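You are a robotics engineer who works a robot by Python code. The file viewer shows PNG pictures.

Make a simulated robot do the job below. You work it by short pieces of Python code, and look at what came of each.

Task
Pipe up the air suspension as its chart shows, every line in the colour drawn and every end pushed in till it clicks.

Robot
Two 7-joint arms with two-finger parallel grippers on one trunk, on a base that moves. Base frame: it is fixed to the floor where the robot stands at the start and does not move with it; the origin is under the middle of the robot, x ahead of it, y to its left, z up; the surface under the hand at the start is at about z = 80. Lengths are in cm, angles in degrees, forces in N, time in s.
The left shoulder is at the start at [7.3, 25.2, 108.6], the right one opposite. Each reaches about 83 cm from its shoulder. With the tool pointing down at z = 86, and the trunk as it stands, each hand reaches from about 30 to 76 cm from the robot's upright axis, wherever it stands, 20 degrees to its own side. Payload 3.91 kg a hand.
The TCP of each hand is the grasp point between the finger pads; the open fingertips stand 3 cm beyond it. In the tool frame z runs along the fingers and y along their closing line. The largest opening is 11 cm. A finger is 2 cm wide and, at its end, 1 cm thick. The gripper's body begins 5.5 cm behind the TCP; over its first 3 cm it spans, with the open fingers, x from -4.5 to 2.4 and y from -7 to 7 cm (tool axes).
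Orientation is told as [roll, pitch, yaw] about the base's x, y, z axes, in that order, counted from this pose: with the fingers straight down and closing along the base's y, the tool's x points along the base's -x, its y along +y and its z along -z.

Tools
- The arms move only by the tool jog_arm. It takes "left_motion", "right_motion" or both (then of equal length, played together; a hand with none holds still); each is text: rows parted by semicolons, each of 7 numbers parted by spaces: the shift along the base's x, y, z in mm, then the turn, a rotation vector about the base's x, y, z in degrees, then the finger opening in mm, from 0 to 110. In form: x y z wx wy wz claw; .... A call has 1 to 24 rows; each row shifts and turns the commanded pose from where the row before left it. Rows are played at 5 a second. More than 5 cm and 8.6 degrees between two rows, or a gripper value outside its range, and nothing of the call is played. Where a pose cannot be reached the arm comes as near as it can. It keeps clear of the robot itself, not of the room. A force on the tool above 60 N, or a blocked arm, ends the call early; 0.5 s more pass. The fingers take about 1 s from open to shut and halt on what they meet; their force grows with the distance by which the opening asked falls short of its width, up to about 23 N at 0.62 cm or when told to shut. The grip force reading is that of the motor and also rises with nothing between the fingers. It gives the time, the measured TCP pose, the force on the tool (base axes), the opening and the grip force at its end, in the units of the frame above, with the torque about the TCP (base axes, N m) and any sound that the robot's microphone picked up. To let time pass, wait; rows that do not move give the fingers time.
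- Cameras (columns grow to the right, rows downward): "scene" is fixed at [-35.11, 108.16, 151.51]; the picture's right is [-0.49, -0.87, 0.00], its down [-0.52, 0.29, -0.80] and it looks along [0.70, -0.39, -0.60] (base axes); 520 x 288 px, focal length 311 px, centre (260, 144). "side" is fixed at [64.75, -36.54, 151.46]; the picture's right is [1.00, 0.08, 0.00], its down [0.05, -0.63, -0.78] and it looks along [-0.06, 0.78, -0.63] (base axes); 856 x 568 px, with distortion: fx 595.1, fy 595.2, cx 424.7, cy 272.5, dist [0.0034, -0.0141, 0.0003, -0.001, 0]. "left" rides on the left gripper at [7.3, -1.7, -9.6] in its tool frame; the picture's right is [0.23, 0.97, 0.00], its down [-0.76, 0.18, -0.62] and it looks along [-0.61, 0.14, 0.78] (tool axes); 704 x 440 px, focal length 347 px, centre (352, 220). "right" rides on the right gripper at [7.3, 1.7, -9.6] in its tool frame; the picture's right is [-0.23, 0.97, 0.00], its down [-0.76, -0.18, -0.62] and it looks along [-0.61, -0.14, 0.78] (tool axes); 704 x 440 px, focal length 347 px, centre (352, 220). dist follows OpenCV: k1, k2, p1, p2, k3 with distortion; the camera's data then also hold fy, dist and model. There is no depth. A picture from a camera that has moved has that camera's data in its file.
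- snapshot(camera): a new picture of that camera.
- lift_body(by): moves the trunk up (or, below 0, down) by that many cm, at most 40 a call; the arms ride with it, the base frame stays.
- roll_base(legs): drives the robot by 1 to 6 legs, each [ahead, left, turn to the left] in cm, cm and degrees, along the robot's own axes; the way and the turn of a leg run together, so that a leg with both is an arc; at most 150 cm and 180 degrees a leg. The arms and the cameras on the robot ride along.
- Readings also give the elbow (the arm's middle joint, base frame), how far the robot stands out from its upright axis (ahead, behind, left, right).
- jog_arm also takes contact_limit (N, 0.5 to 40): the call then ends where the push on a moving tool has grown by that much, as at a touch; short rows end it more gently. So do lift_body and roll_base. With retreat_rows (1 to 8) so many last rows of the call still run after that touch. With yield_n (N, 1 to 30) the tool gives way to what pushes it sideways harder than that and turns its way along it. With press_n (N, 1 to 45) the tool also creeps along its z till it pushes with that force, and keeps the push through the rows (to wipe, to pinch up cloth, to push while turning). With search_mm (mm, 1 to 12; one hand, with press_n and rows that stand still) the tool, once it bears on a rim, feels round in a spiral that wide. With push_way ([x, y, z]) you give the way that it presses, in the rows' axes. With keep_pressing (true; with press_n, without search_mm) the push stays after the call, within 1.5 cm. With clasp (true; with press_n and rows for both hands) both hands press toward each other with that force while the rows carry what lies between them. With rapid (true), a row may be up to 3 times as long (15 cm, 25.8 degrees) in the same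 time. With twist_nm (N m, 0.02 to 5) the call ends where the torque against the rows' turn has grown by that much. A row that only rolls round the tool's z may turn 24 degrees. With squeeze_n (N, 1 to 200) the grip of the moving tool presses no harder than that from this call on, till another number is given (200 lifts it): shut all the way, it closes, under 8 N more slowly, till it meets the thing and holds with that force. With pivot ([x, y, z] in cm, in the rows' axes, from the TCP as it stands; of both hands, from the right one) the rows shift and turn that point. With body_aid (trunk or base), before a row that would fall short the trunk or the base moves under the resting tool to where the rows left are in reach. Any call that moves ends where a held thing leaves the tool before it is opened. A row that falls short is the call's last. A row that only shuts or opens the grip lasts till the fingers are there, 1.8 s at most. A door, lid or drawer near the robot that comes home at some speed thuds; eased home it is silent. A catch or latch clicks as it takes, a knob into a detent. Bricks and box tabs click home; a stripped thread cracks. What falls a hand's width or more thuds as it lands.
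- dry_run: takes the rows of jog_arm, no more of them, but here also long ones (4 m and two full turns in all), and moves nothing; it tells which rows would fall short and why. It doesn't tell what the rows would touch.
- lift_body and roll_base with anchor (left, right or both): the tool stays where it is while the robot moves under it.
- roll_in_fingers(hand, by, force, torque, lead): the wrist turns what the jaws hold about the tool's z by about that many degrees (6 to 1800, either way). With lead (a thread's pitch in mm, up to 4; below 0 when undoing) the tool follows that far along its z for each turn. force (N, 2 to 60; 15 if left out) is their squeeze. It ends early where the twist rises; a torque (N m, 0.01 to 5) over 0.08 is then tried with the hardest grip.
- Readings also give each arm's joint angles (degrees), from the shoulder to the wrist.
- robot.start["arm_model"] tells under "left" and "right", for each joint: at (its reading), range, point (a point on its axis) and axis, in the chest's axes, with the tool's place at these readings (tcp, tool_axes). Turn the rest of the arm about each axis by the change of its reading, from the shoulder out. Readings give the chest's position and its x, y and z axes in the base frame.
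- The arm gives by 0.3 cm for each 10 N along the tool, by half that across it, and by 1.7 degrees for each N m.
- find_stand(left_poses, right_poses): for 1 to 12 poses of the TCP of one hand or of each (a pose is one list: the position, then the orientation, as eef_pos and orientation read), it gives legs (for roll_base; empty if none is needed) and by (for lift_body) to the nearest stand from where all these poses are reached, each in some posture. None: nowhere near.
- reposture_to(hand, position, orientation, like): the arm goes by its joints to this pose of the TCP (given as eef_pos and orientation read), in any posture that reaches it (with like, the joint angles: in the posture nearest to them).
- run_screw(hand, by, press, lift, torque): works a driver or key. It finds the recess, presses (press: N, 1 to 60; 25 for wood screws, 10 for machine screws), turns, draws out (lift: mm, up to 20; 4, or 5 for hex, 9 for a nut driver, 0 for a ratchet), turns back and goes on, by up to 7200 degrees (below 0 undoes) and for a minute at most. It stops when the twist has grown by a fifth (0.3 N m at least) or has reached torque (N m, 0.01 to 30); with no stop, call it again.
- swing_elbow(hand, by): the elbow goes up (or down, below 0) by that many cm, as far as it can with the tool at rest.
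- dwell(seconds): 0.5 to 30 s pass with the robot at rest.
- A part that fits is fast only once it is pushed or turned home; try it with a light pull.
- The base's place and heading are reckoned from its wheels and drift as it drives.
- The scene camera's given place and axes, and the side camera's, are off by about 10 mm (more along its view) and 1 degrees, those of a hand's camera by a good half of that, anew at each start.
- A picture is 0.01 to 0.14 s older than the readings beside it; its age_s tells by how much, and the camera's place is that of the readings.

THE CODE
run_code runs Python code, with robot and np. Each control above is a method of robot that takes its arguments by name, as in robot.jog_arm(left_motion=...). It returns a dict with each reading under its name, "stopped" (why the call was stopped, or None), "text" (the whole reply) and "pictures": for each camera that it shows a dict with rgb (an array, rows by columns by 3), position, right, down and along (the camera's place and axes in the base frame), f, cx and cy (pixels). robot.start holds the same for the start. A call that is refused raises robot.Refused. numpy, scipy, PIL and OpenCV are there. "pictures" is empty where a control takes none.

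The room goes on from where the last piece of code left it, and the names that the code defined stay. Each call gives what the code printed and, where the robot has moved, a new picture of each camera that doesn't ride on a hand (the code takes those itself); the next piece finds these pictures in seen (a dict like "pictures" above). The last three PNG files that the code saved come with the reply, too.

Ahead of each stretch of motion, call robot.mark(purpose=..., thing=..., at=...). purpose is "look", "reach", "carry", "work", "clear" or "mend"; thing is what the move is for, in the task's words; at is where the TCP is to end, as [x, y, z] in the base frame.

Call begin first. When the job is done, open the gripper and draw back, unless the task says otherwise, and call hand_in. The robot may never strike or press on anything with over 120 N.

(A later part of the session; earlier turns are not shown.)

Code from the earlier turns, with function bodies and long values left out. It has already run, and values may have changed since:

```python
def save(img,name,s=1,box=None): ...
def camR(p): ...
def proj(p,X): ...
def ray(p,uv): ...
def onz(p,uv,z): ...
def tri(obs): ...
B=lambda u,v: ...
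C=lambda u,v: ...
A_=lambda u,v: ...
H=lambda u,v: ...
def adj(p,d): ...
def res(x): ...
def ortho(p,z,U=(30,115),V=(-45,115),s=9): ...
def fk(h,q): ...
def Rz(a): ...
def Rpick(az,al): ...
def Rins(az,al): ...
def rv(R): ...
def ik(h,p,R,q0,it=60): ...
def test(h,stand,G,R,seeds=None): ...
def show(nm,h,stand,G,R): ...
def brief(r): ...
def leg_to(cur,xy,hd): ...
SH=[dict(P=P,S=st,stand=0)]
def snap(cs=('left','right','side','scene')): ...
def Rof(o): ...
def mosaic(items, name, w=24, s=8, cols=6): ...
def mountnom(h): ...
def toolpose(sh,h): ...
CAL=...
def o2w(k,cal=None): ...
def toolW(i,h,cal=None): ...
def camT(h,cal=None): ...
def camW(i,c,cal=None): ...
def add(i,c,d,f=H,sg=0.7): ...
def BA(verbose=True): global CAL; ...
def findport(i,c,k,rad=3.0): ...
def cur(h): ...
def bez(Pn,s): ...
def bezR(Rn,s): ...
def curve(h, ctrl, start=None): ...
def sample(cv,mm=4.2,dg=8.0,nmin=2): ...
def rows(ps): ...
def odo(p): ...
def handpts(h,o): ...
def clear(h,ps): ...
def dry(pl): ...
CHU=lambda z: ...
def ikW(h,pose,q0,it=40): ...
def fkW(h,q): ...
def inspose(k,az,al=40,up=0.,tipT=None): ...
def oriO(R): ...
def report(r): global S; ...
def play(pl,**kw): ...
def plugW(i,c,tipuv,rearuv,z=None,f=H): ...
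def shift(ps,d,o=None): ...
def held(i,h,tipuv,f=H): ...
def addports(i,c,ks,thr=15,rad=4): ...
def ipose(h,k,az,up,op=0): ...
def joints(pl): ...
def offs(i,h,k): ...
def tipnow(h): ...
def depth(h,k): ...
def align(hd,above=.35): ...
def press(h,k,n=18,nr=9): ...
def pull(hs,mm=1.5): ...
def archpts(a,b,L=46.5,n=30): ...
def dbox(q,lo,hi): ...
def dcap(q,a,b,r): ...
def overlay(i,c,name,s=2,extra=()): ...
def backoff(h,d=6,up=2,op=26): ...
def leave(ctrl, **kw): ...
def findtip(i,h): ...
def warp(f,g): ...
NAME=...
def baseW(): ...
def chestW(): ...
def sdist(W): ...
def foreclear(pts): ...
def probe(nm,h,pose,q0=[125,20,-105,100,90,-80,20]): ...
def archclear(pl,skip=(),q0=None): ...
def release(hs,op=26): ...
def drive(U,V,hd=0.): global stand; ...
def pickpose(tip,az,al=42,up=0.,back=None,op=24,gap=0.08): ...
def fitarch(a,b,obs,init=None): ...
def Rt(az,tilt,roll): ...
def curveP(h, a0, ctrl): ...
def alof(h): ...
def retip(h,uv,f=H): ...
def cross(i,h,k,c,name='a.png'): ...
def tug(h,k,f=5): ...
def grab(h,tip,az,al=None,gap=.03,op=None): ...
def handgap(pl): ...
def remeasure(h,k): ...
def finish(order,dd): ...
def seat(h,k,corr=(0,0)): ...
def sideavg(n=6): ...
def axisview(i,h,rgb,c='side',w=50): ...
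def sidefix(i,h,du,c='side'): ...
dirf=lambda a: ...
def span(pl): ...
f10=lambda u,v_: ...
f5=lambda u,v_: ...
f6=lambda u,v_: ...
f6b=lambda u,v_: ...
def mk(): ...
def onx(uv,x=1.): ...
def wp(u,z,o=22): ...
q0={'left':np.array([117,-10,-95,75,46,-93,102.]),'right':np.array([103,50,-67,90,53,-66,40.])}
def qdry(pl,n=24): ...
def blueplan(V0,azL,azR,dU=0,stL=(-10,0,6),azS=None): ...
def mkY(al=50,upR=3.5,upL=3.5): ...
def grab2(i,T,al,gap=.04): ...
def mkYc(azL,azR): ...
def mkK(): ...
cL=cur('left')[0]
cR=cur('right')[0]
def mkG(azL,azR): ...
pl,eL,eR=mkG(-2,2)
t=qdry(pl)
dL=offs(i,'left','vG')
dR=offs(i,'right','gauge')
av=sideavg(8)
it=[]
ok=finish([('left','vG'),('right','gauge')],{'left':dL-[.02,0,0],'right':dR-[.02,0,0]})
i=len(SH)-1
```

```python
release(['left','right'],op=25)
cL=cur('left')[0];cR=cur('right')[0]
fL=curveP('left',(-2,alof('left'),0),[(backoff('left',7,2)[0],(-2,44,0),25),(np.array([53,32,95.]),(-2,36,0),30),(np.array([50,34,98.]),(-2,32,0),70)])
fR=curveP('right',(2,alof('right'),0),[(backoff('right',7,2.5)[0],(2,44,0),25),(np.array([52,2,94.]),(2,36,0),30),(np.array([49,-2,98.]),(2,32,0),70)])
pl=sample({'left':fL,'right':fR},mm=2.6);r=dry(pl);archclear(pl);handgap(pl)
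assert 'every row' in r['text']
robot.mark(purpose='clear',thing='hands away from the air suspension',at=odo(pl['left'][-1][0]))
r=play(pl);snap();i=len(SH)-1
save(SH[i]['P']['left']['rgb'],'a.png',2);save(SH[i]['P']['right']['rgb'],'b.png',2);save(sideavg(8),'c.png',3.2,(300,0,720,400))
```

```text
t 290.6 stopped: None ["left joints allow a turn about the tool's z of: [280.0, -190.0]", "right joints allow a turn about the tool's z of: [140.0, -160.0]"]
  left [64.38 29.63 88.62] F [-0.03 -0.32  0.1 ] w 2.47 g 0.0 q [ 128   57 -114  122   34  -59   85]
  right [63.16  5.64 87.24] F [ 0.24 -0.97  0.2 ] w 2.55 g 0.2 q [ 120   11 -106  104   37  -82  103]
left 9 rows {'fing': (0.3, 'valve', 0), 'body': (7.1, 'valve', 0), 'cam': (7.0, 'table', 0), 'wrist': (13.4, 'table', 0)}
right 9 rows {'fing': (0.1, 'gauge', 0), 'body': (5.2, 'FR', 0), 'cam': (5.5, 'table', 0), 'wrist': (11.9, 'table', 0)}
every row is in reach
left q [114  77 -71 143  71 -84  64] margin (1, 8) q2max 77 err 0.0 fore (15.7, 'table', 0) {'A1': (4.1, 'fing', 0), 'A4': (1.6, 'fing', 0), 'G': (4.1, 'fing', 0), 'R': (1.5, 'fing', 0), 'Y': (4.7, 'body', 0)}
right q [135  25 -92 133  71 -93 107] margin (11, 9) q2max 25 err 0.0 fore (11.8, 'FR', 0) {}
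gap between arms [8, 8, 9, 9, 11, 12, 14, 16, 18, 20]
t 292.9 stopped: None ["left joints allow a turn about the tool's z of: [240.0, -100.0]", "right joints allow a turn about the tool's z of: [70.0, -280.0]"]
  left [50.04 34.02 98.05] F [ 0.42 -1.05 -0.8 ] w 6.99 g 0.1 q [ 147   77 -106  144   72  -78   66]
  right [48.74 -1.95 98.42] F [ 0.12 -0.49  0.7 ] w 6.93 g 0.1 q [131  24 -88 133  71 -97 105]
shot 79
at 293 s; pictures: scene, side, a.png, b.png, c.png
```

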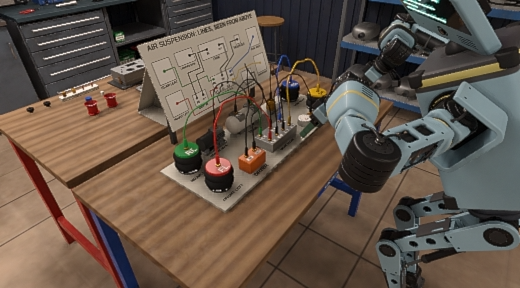

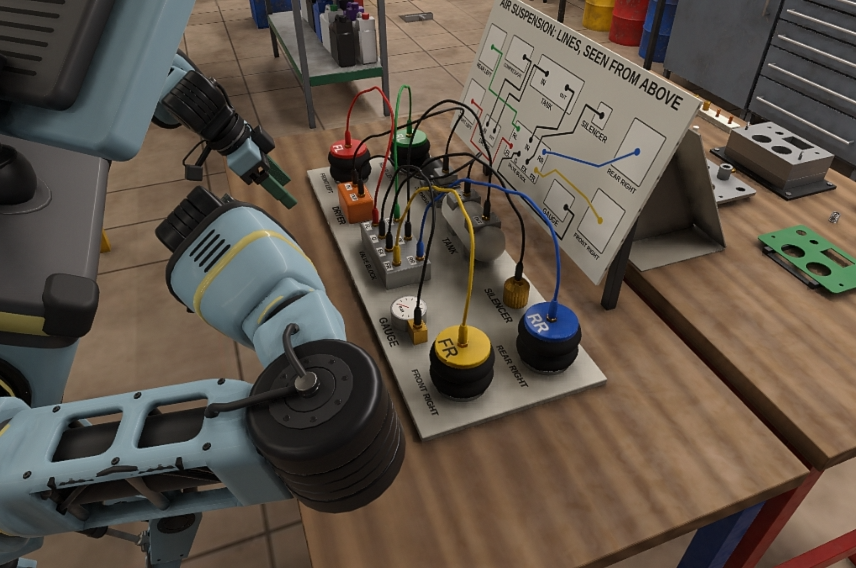

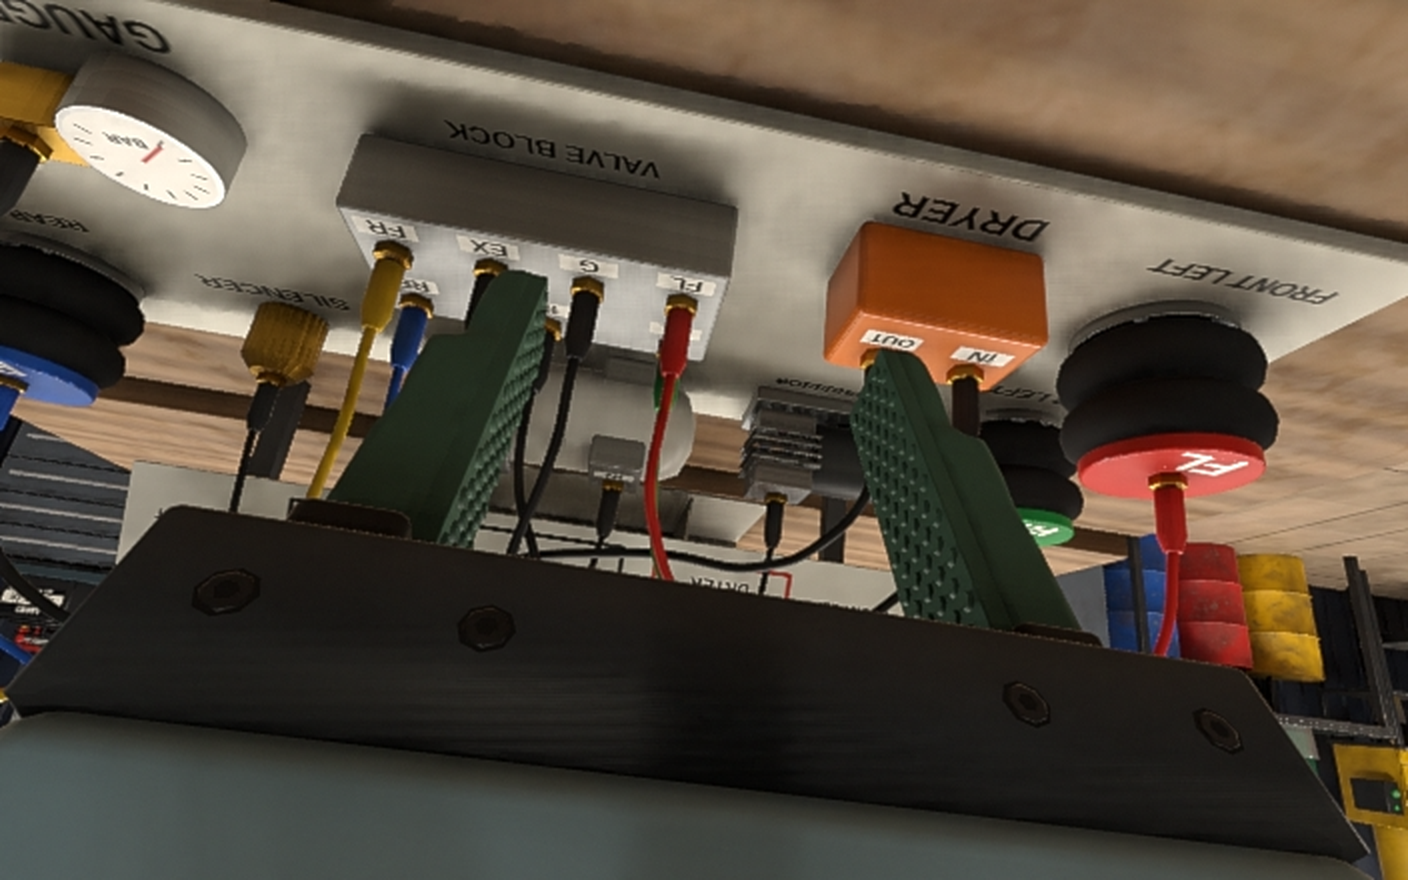

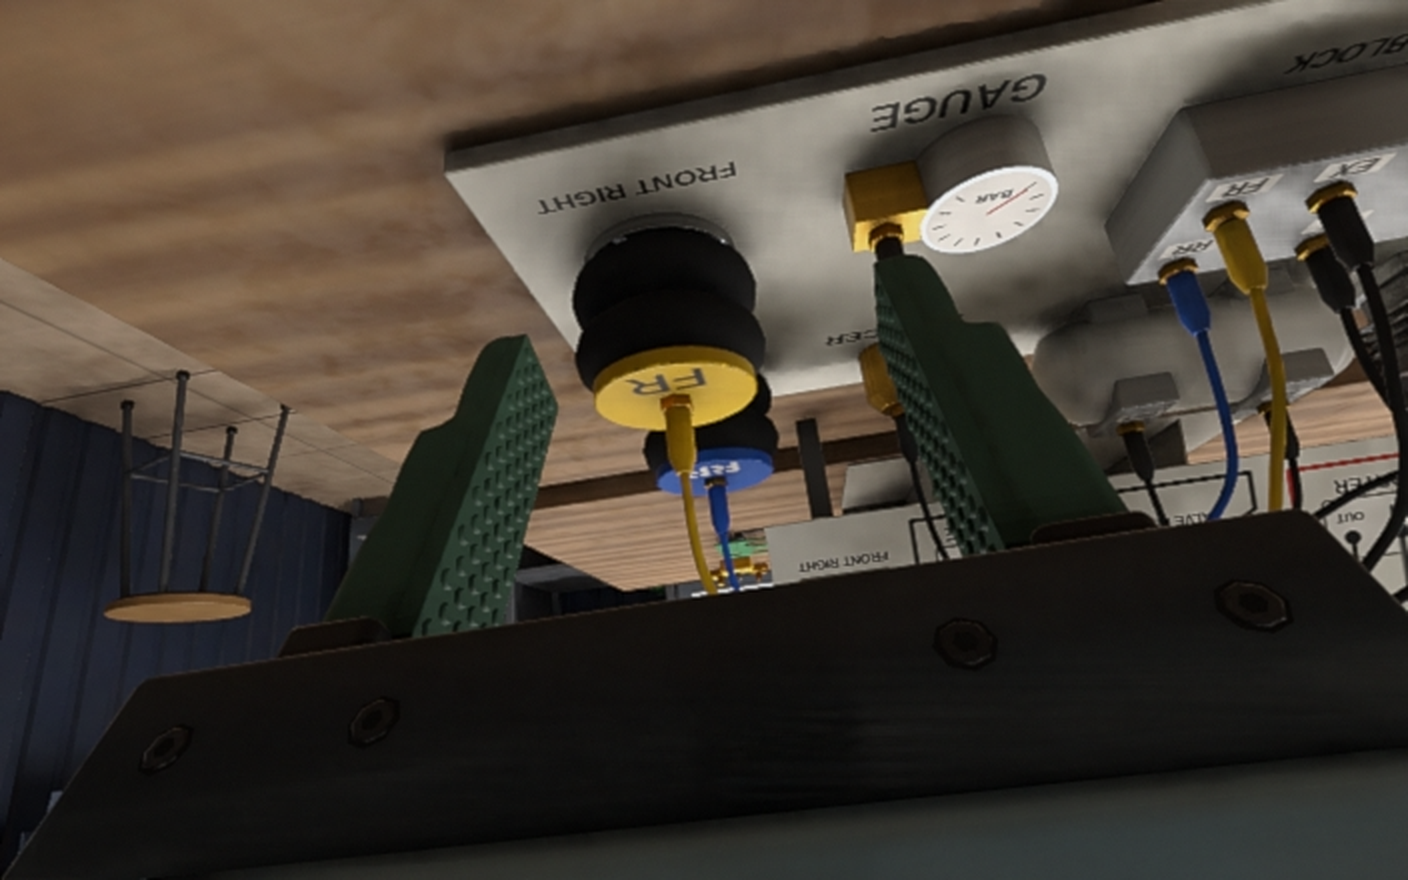

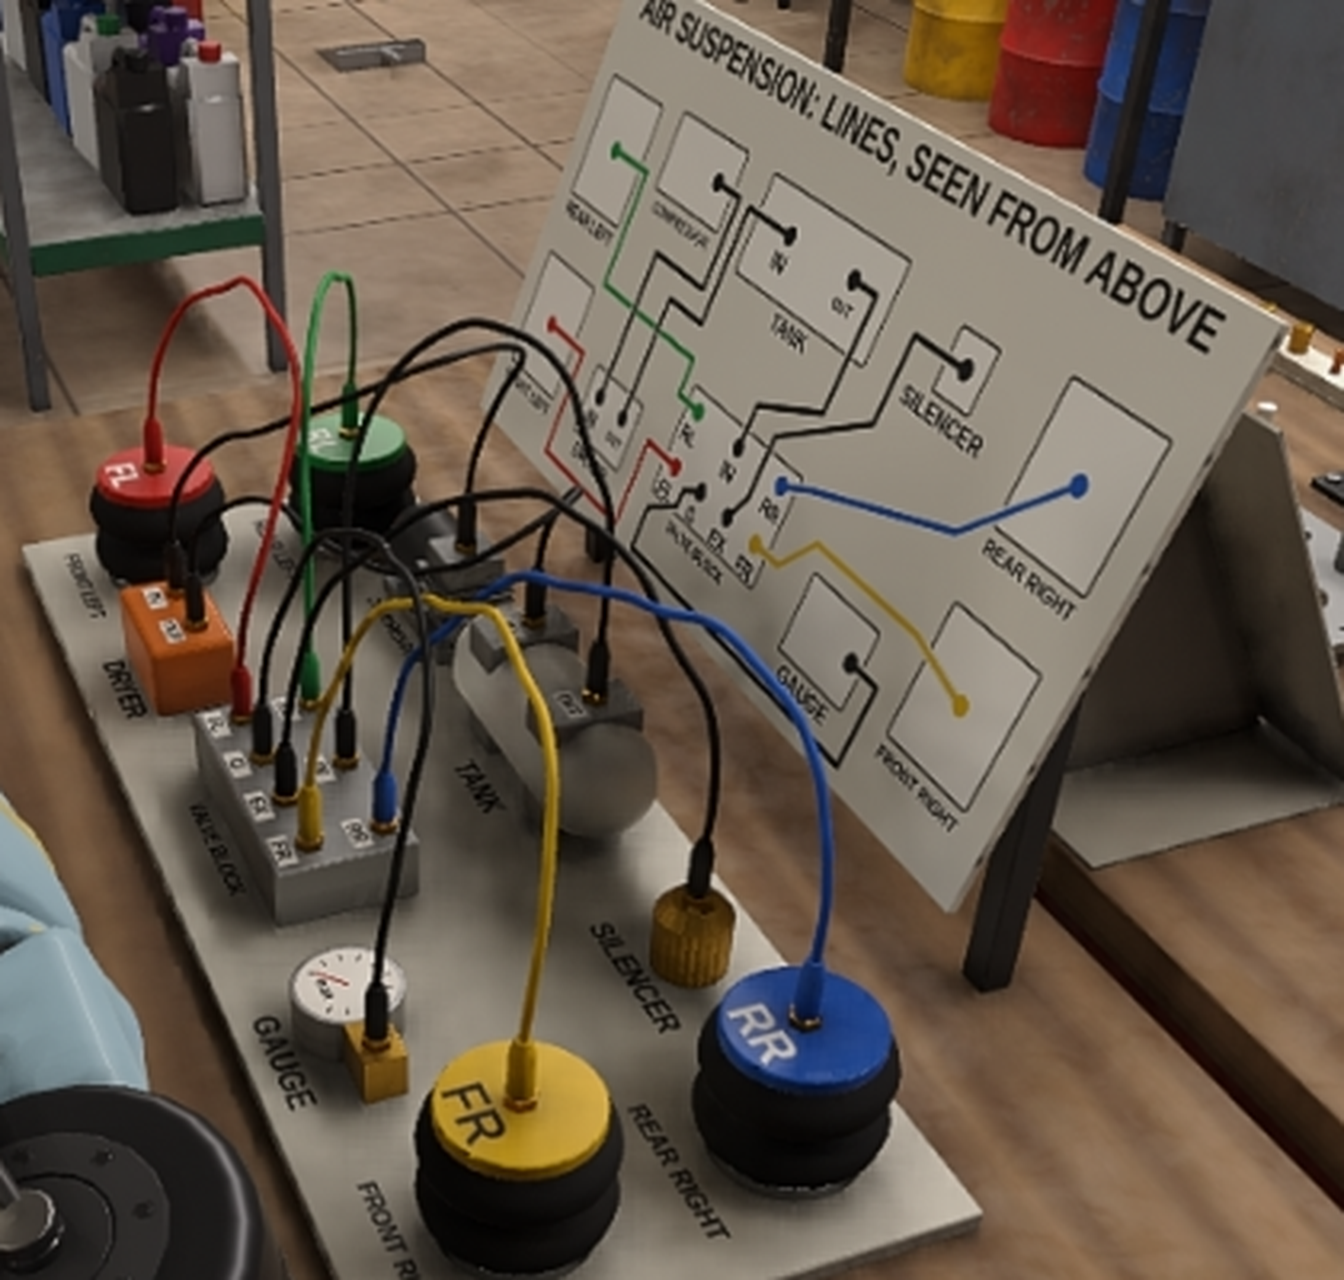

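```python
av=sideavg(10);q=camW(79,'side')
ks=['FL','RL','dIN','dOUT','comp','tIN','tOUT','sil','gauge','FR','RR','vFL','vG','vEX','vFR','vRL','vIN','vRR']
it=[]
for k in ks:
    u=proj(q,np.array([CAL['X'][k],CAL['X'][k]+[0,0,3.2]]));it.append((k,av,u.mean(0),[u[0],u[1]]))
mosaic(it,'a.png',w=36,s=6,cols=6)
s0=robot.start['pictures']['side']['rgb'];save(np.hstack([s0,av]),'b.png')
```

```text
at 293 s; pictures: a.png, b.png
```

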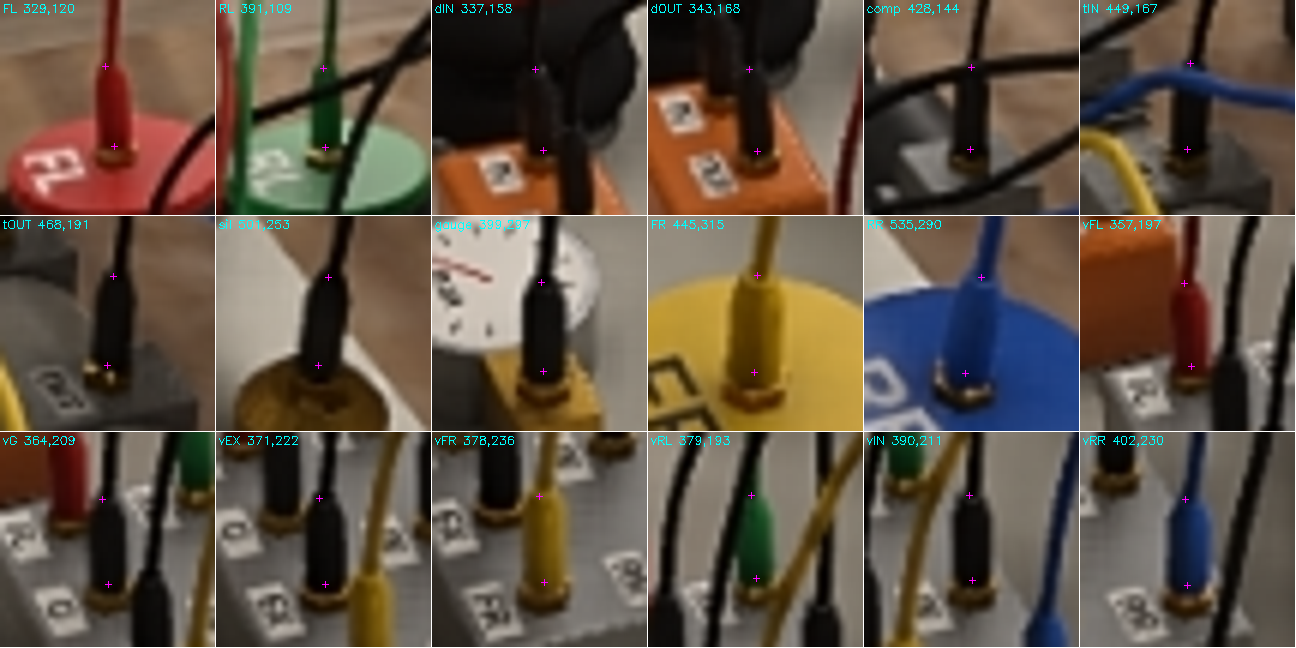

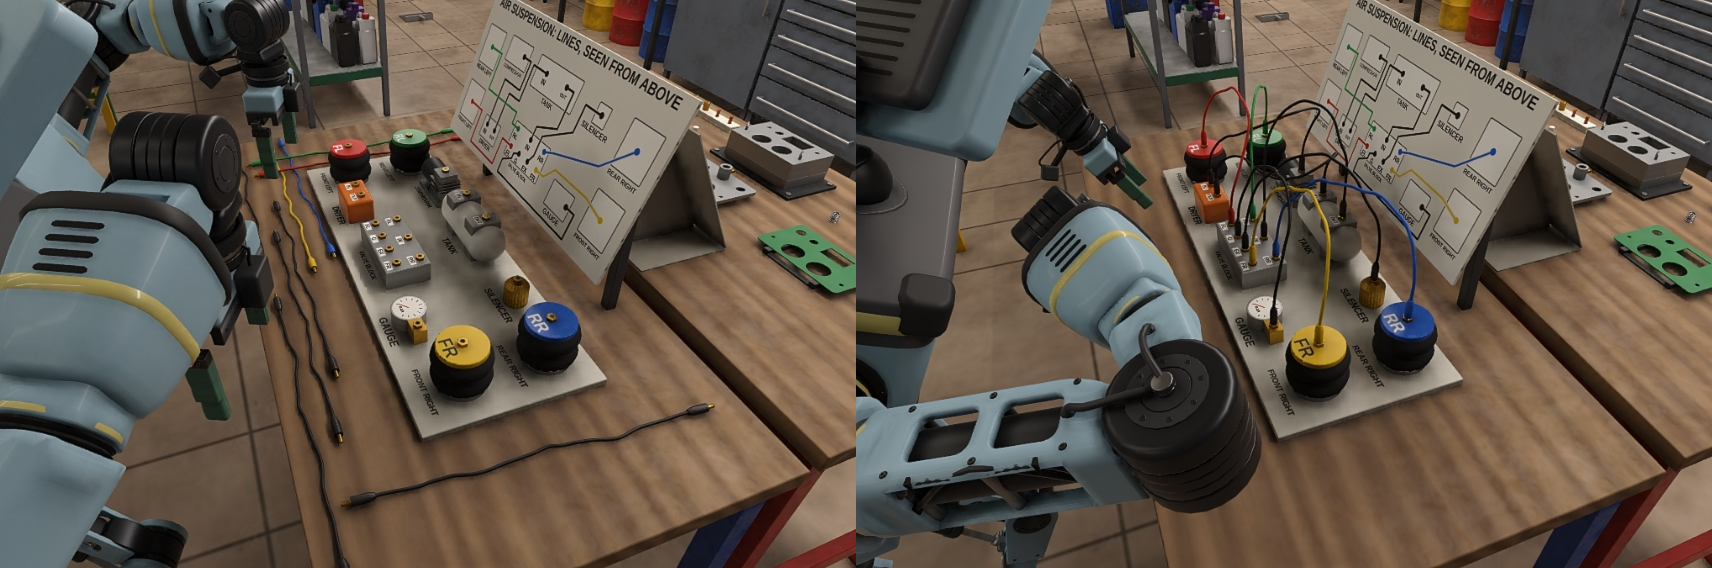

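Request:
hand_in()

```text
Handed in.
```

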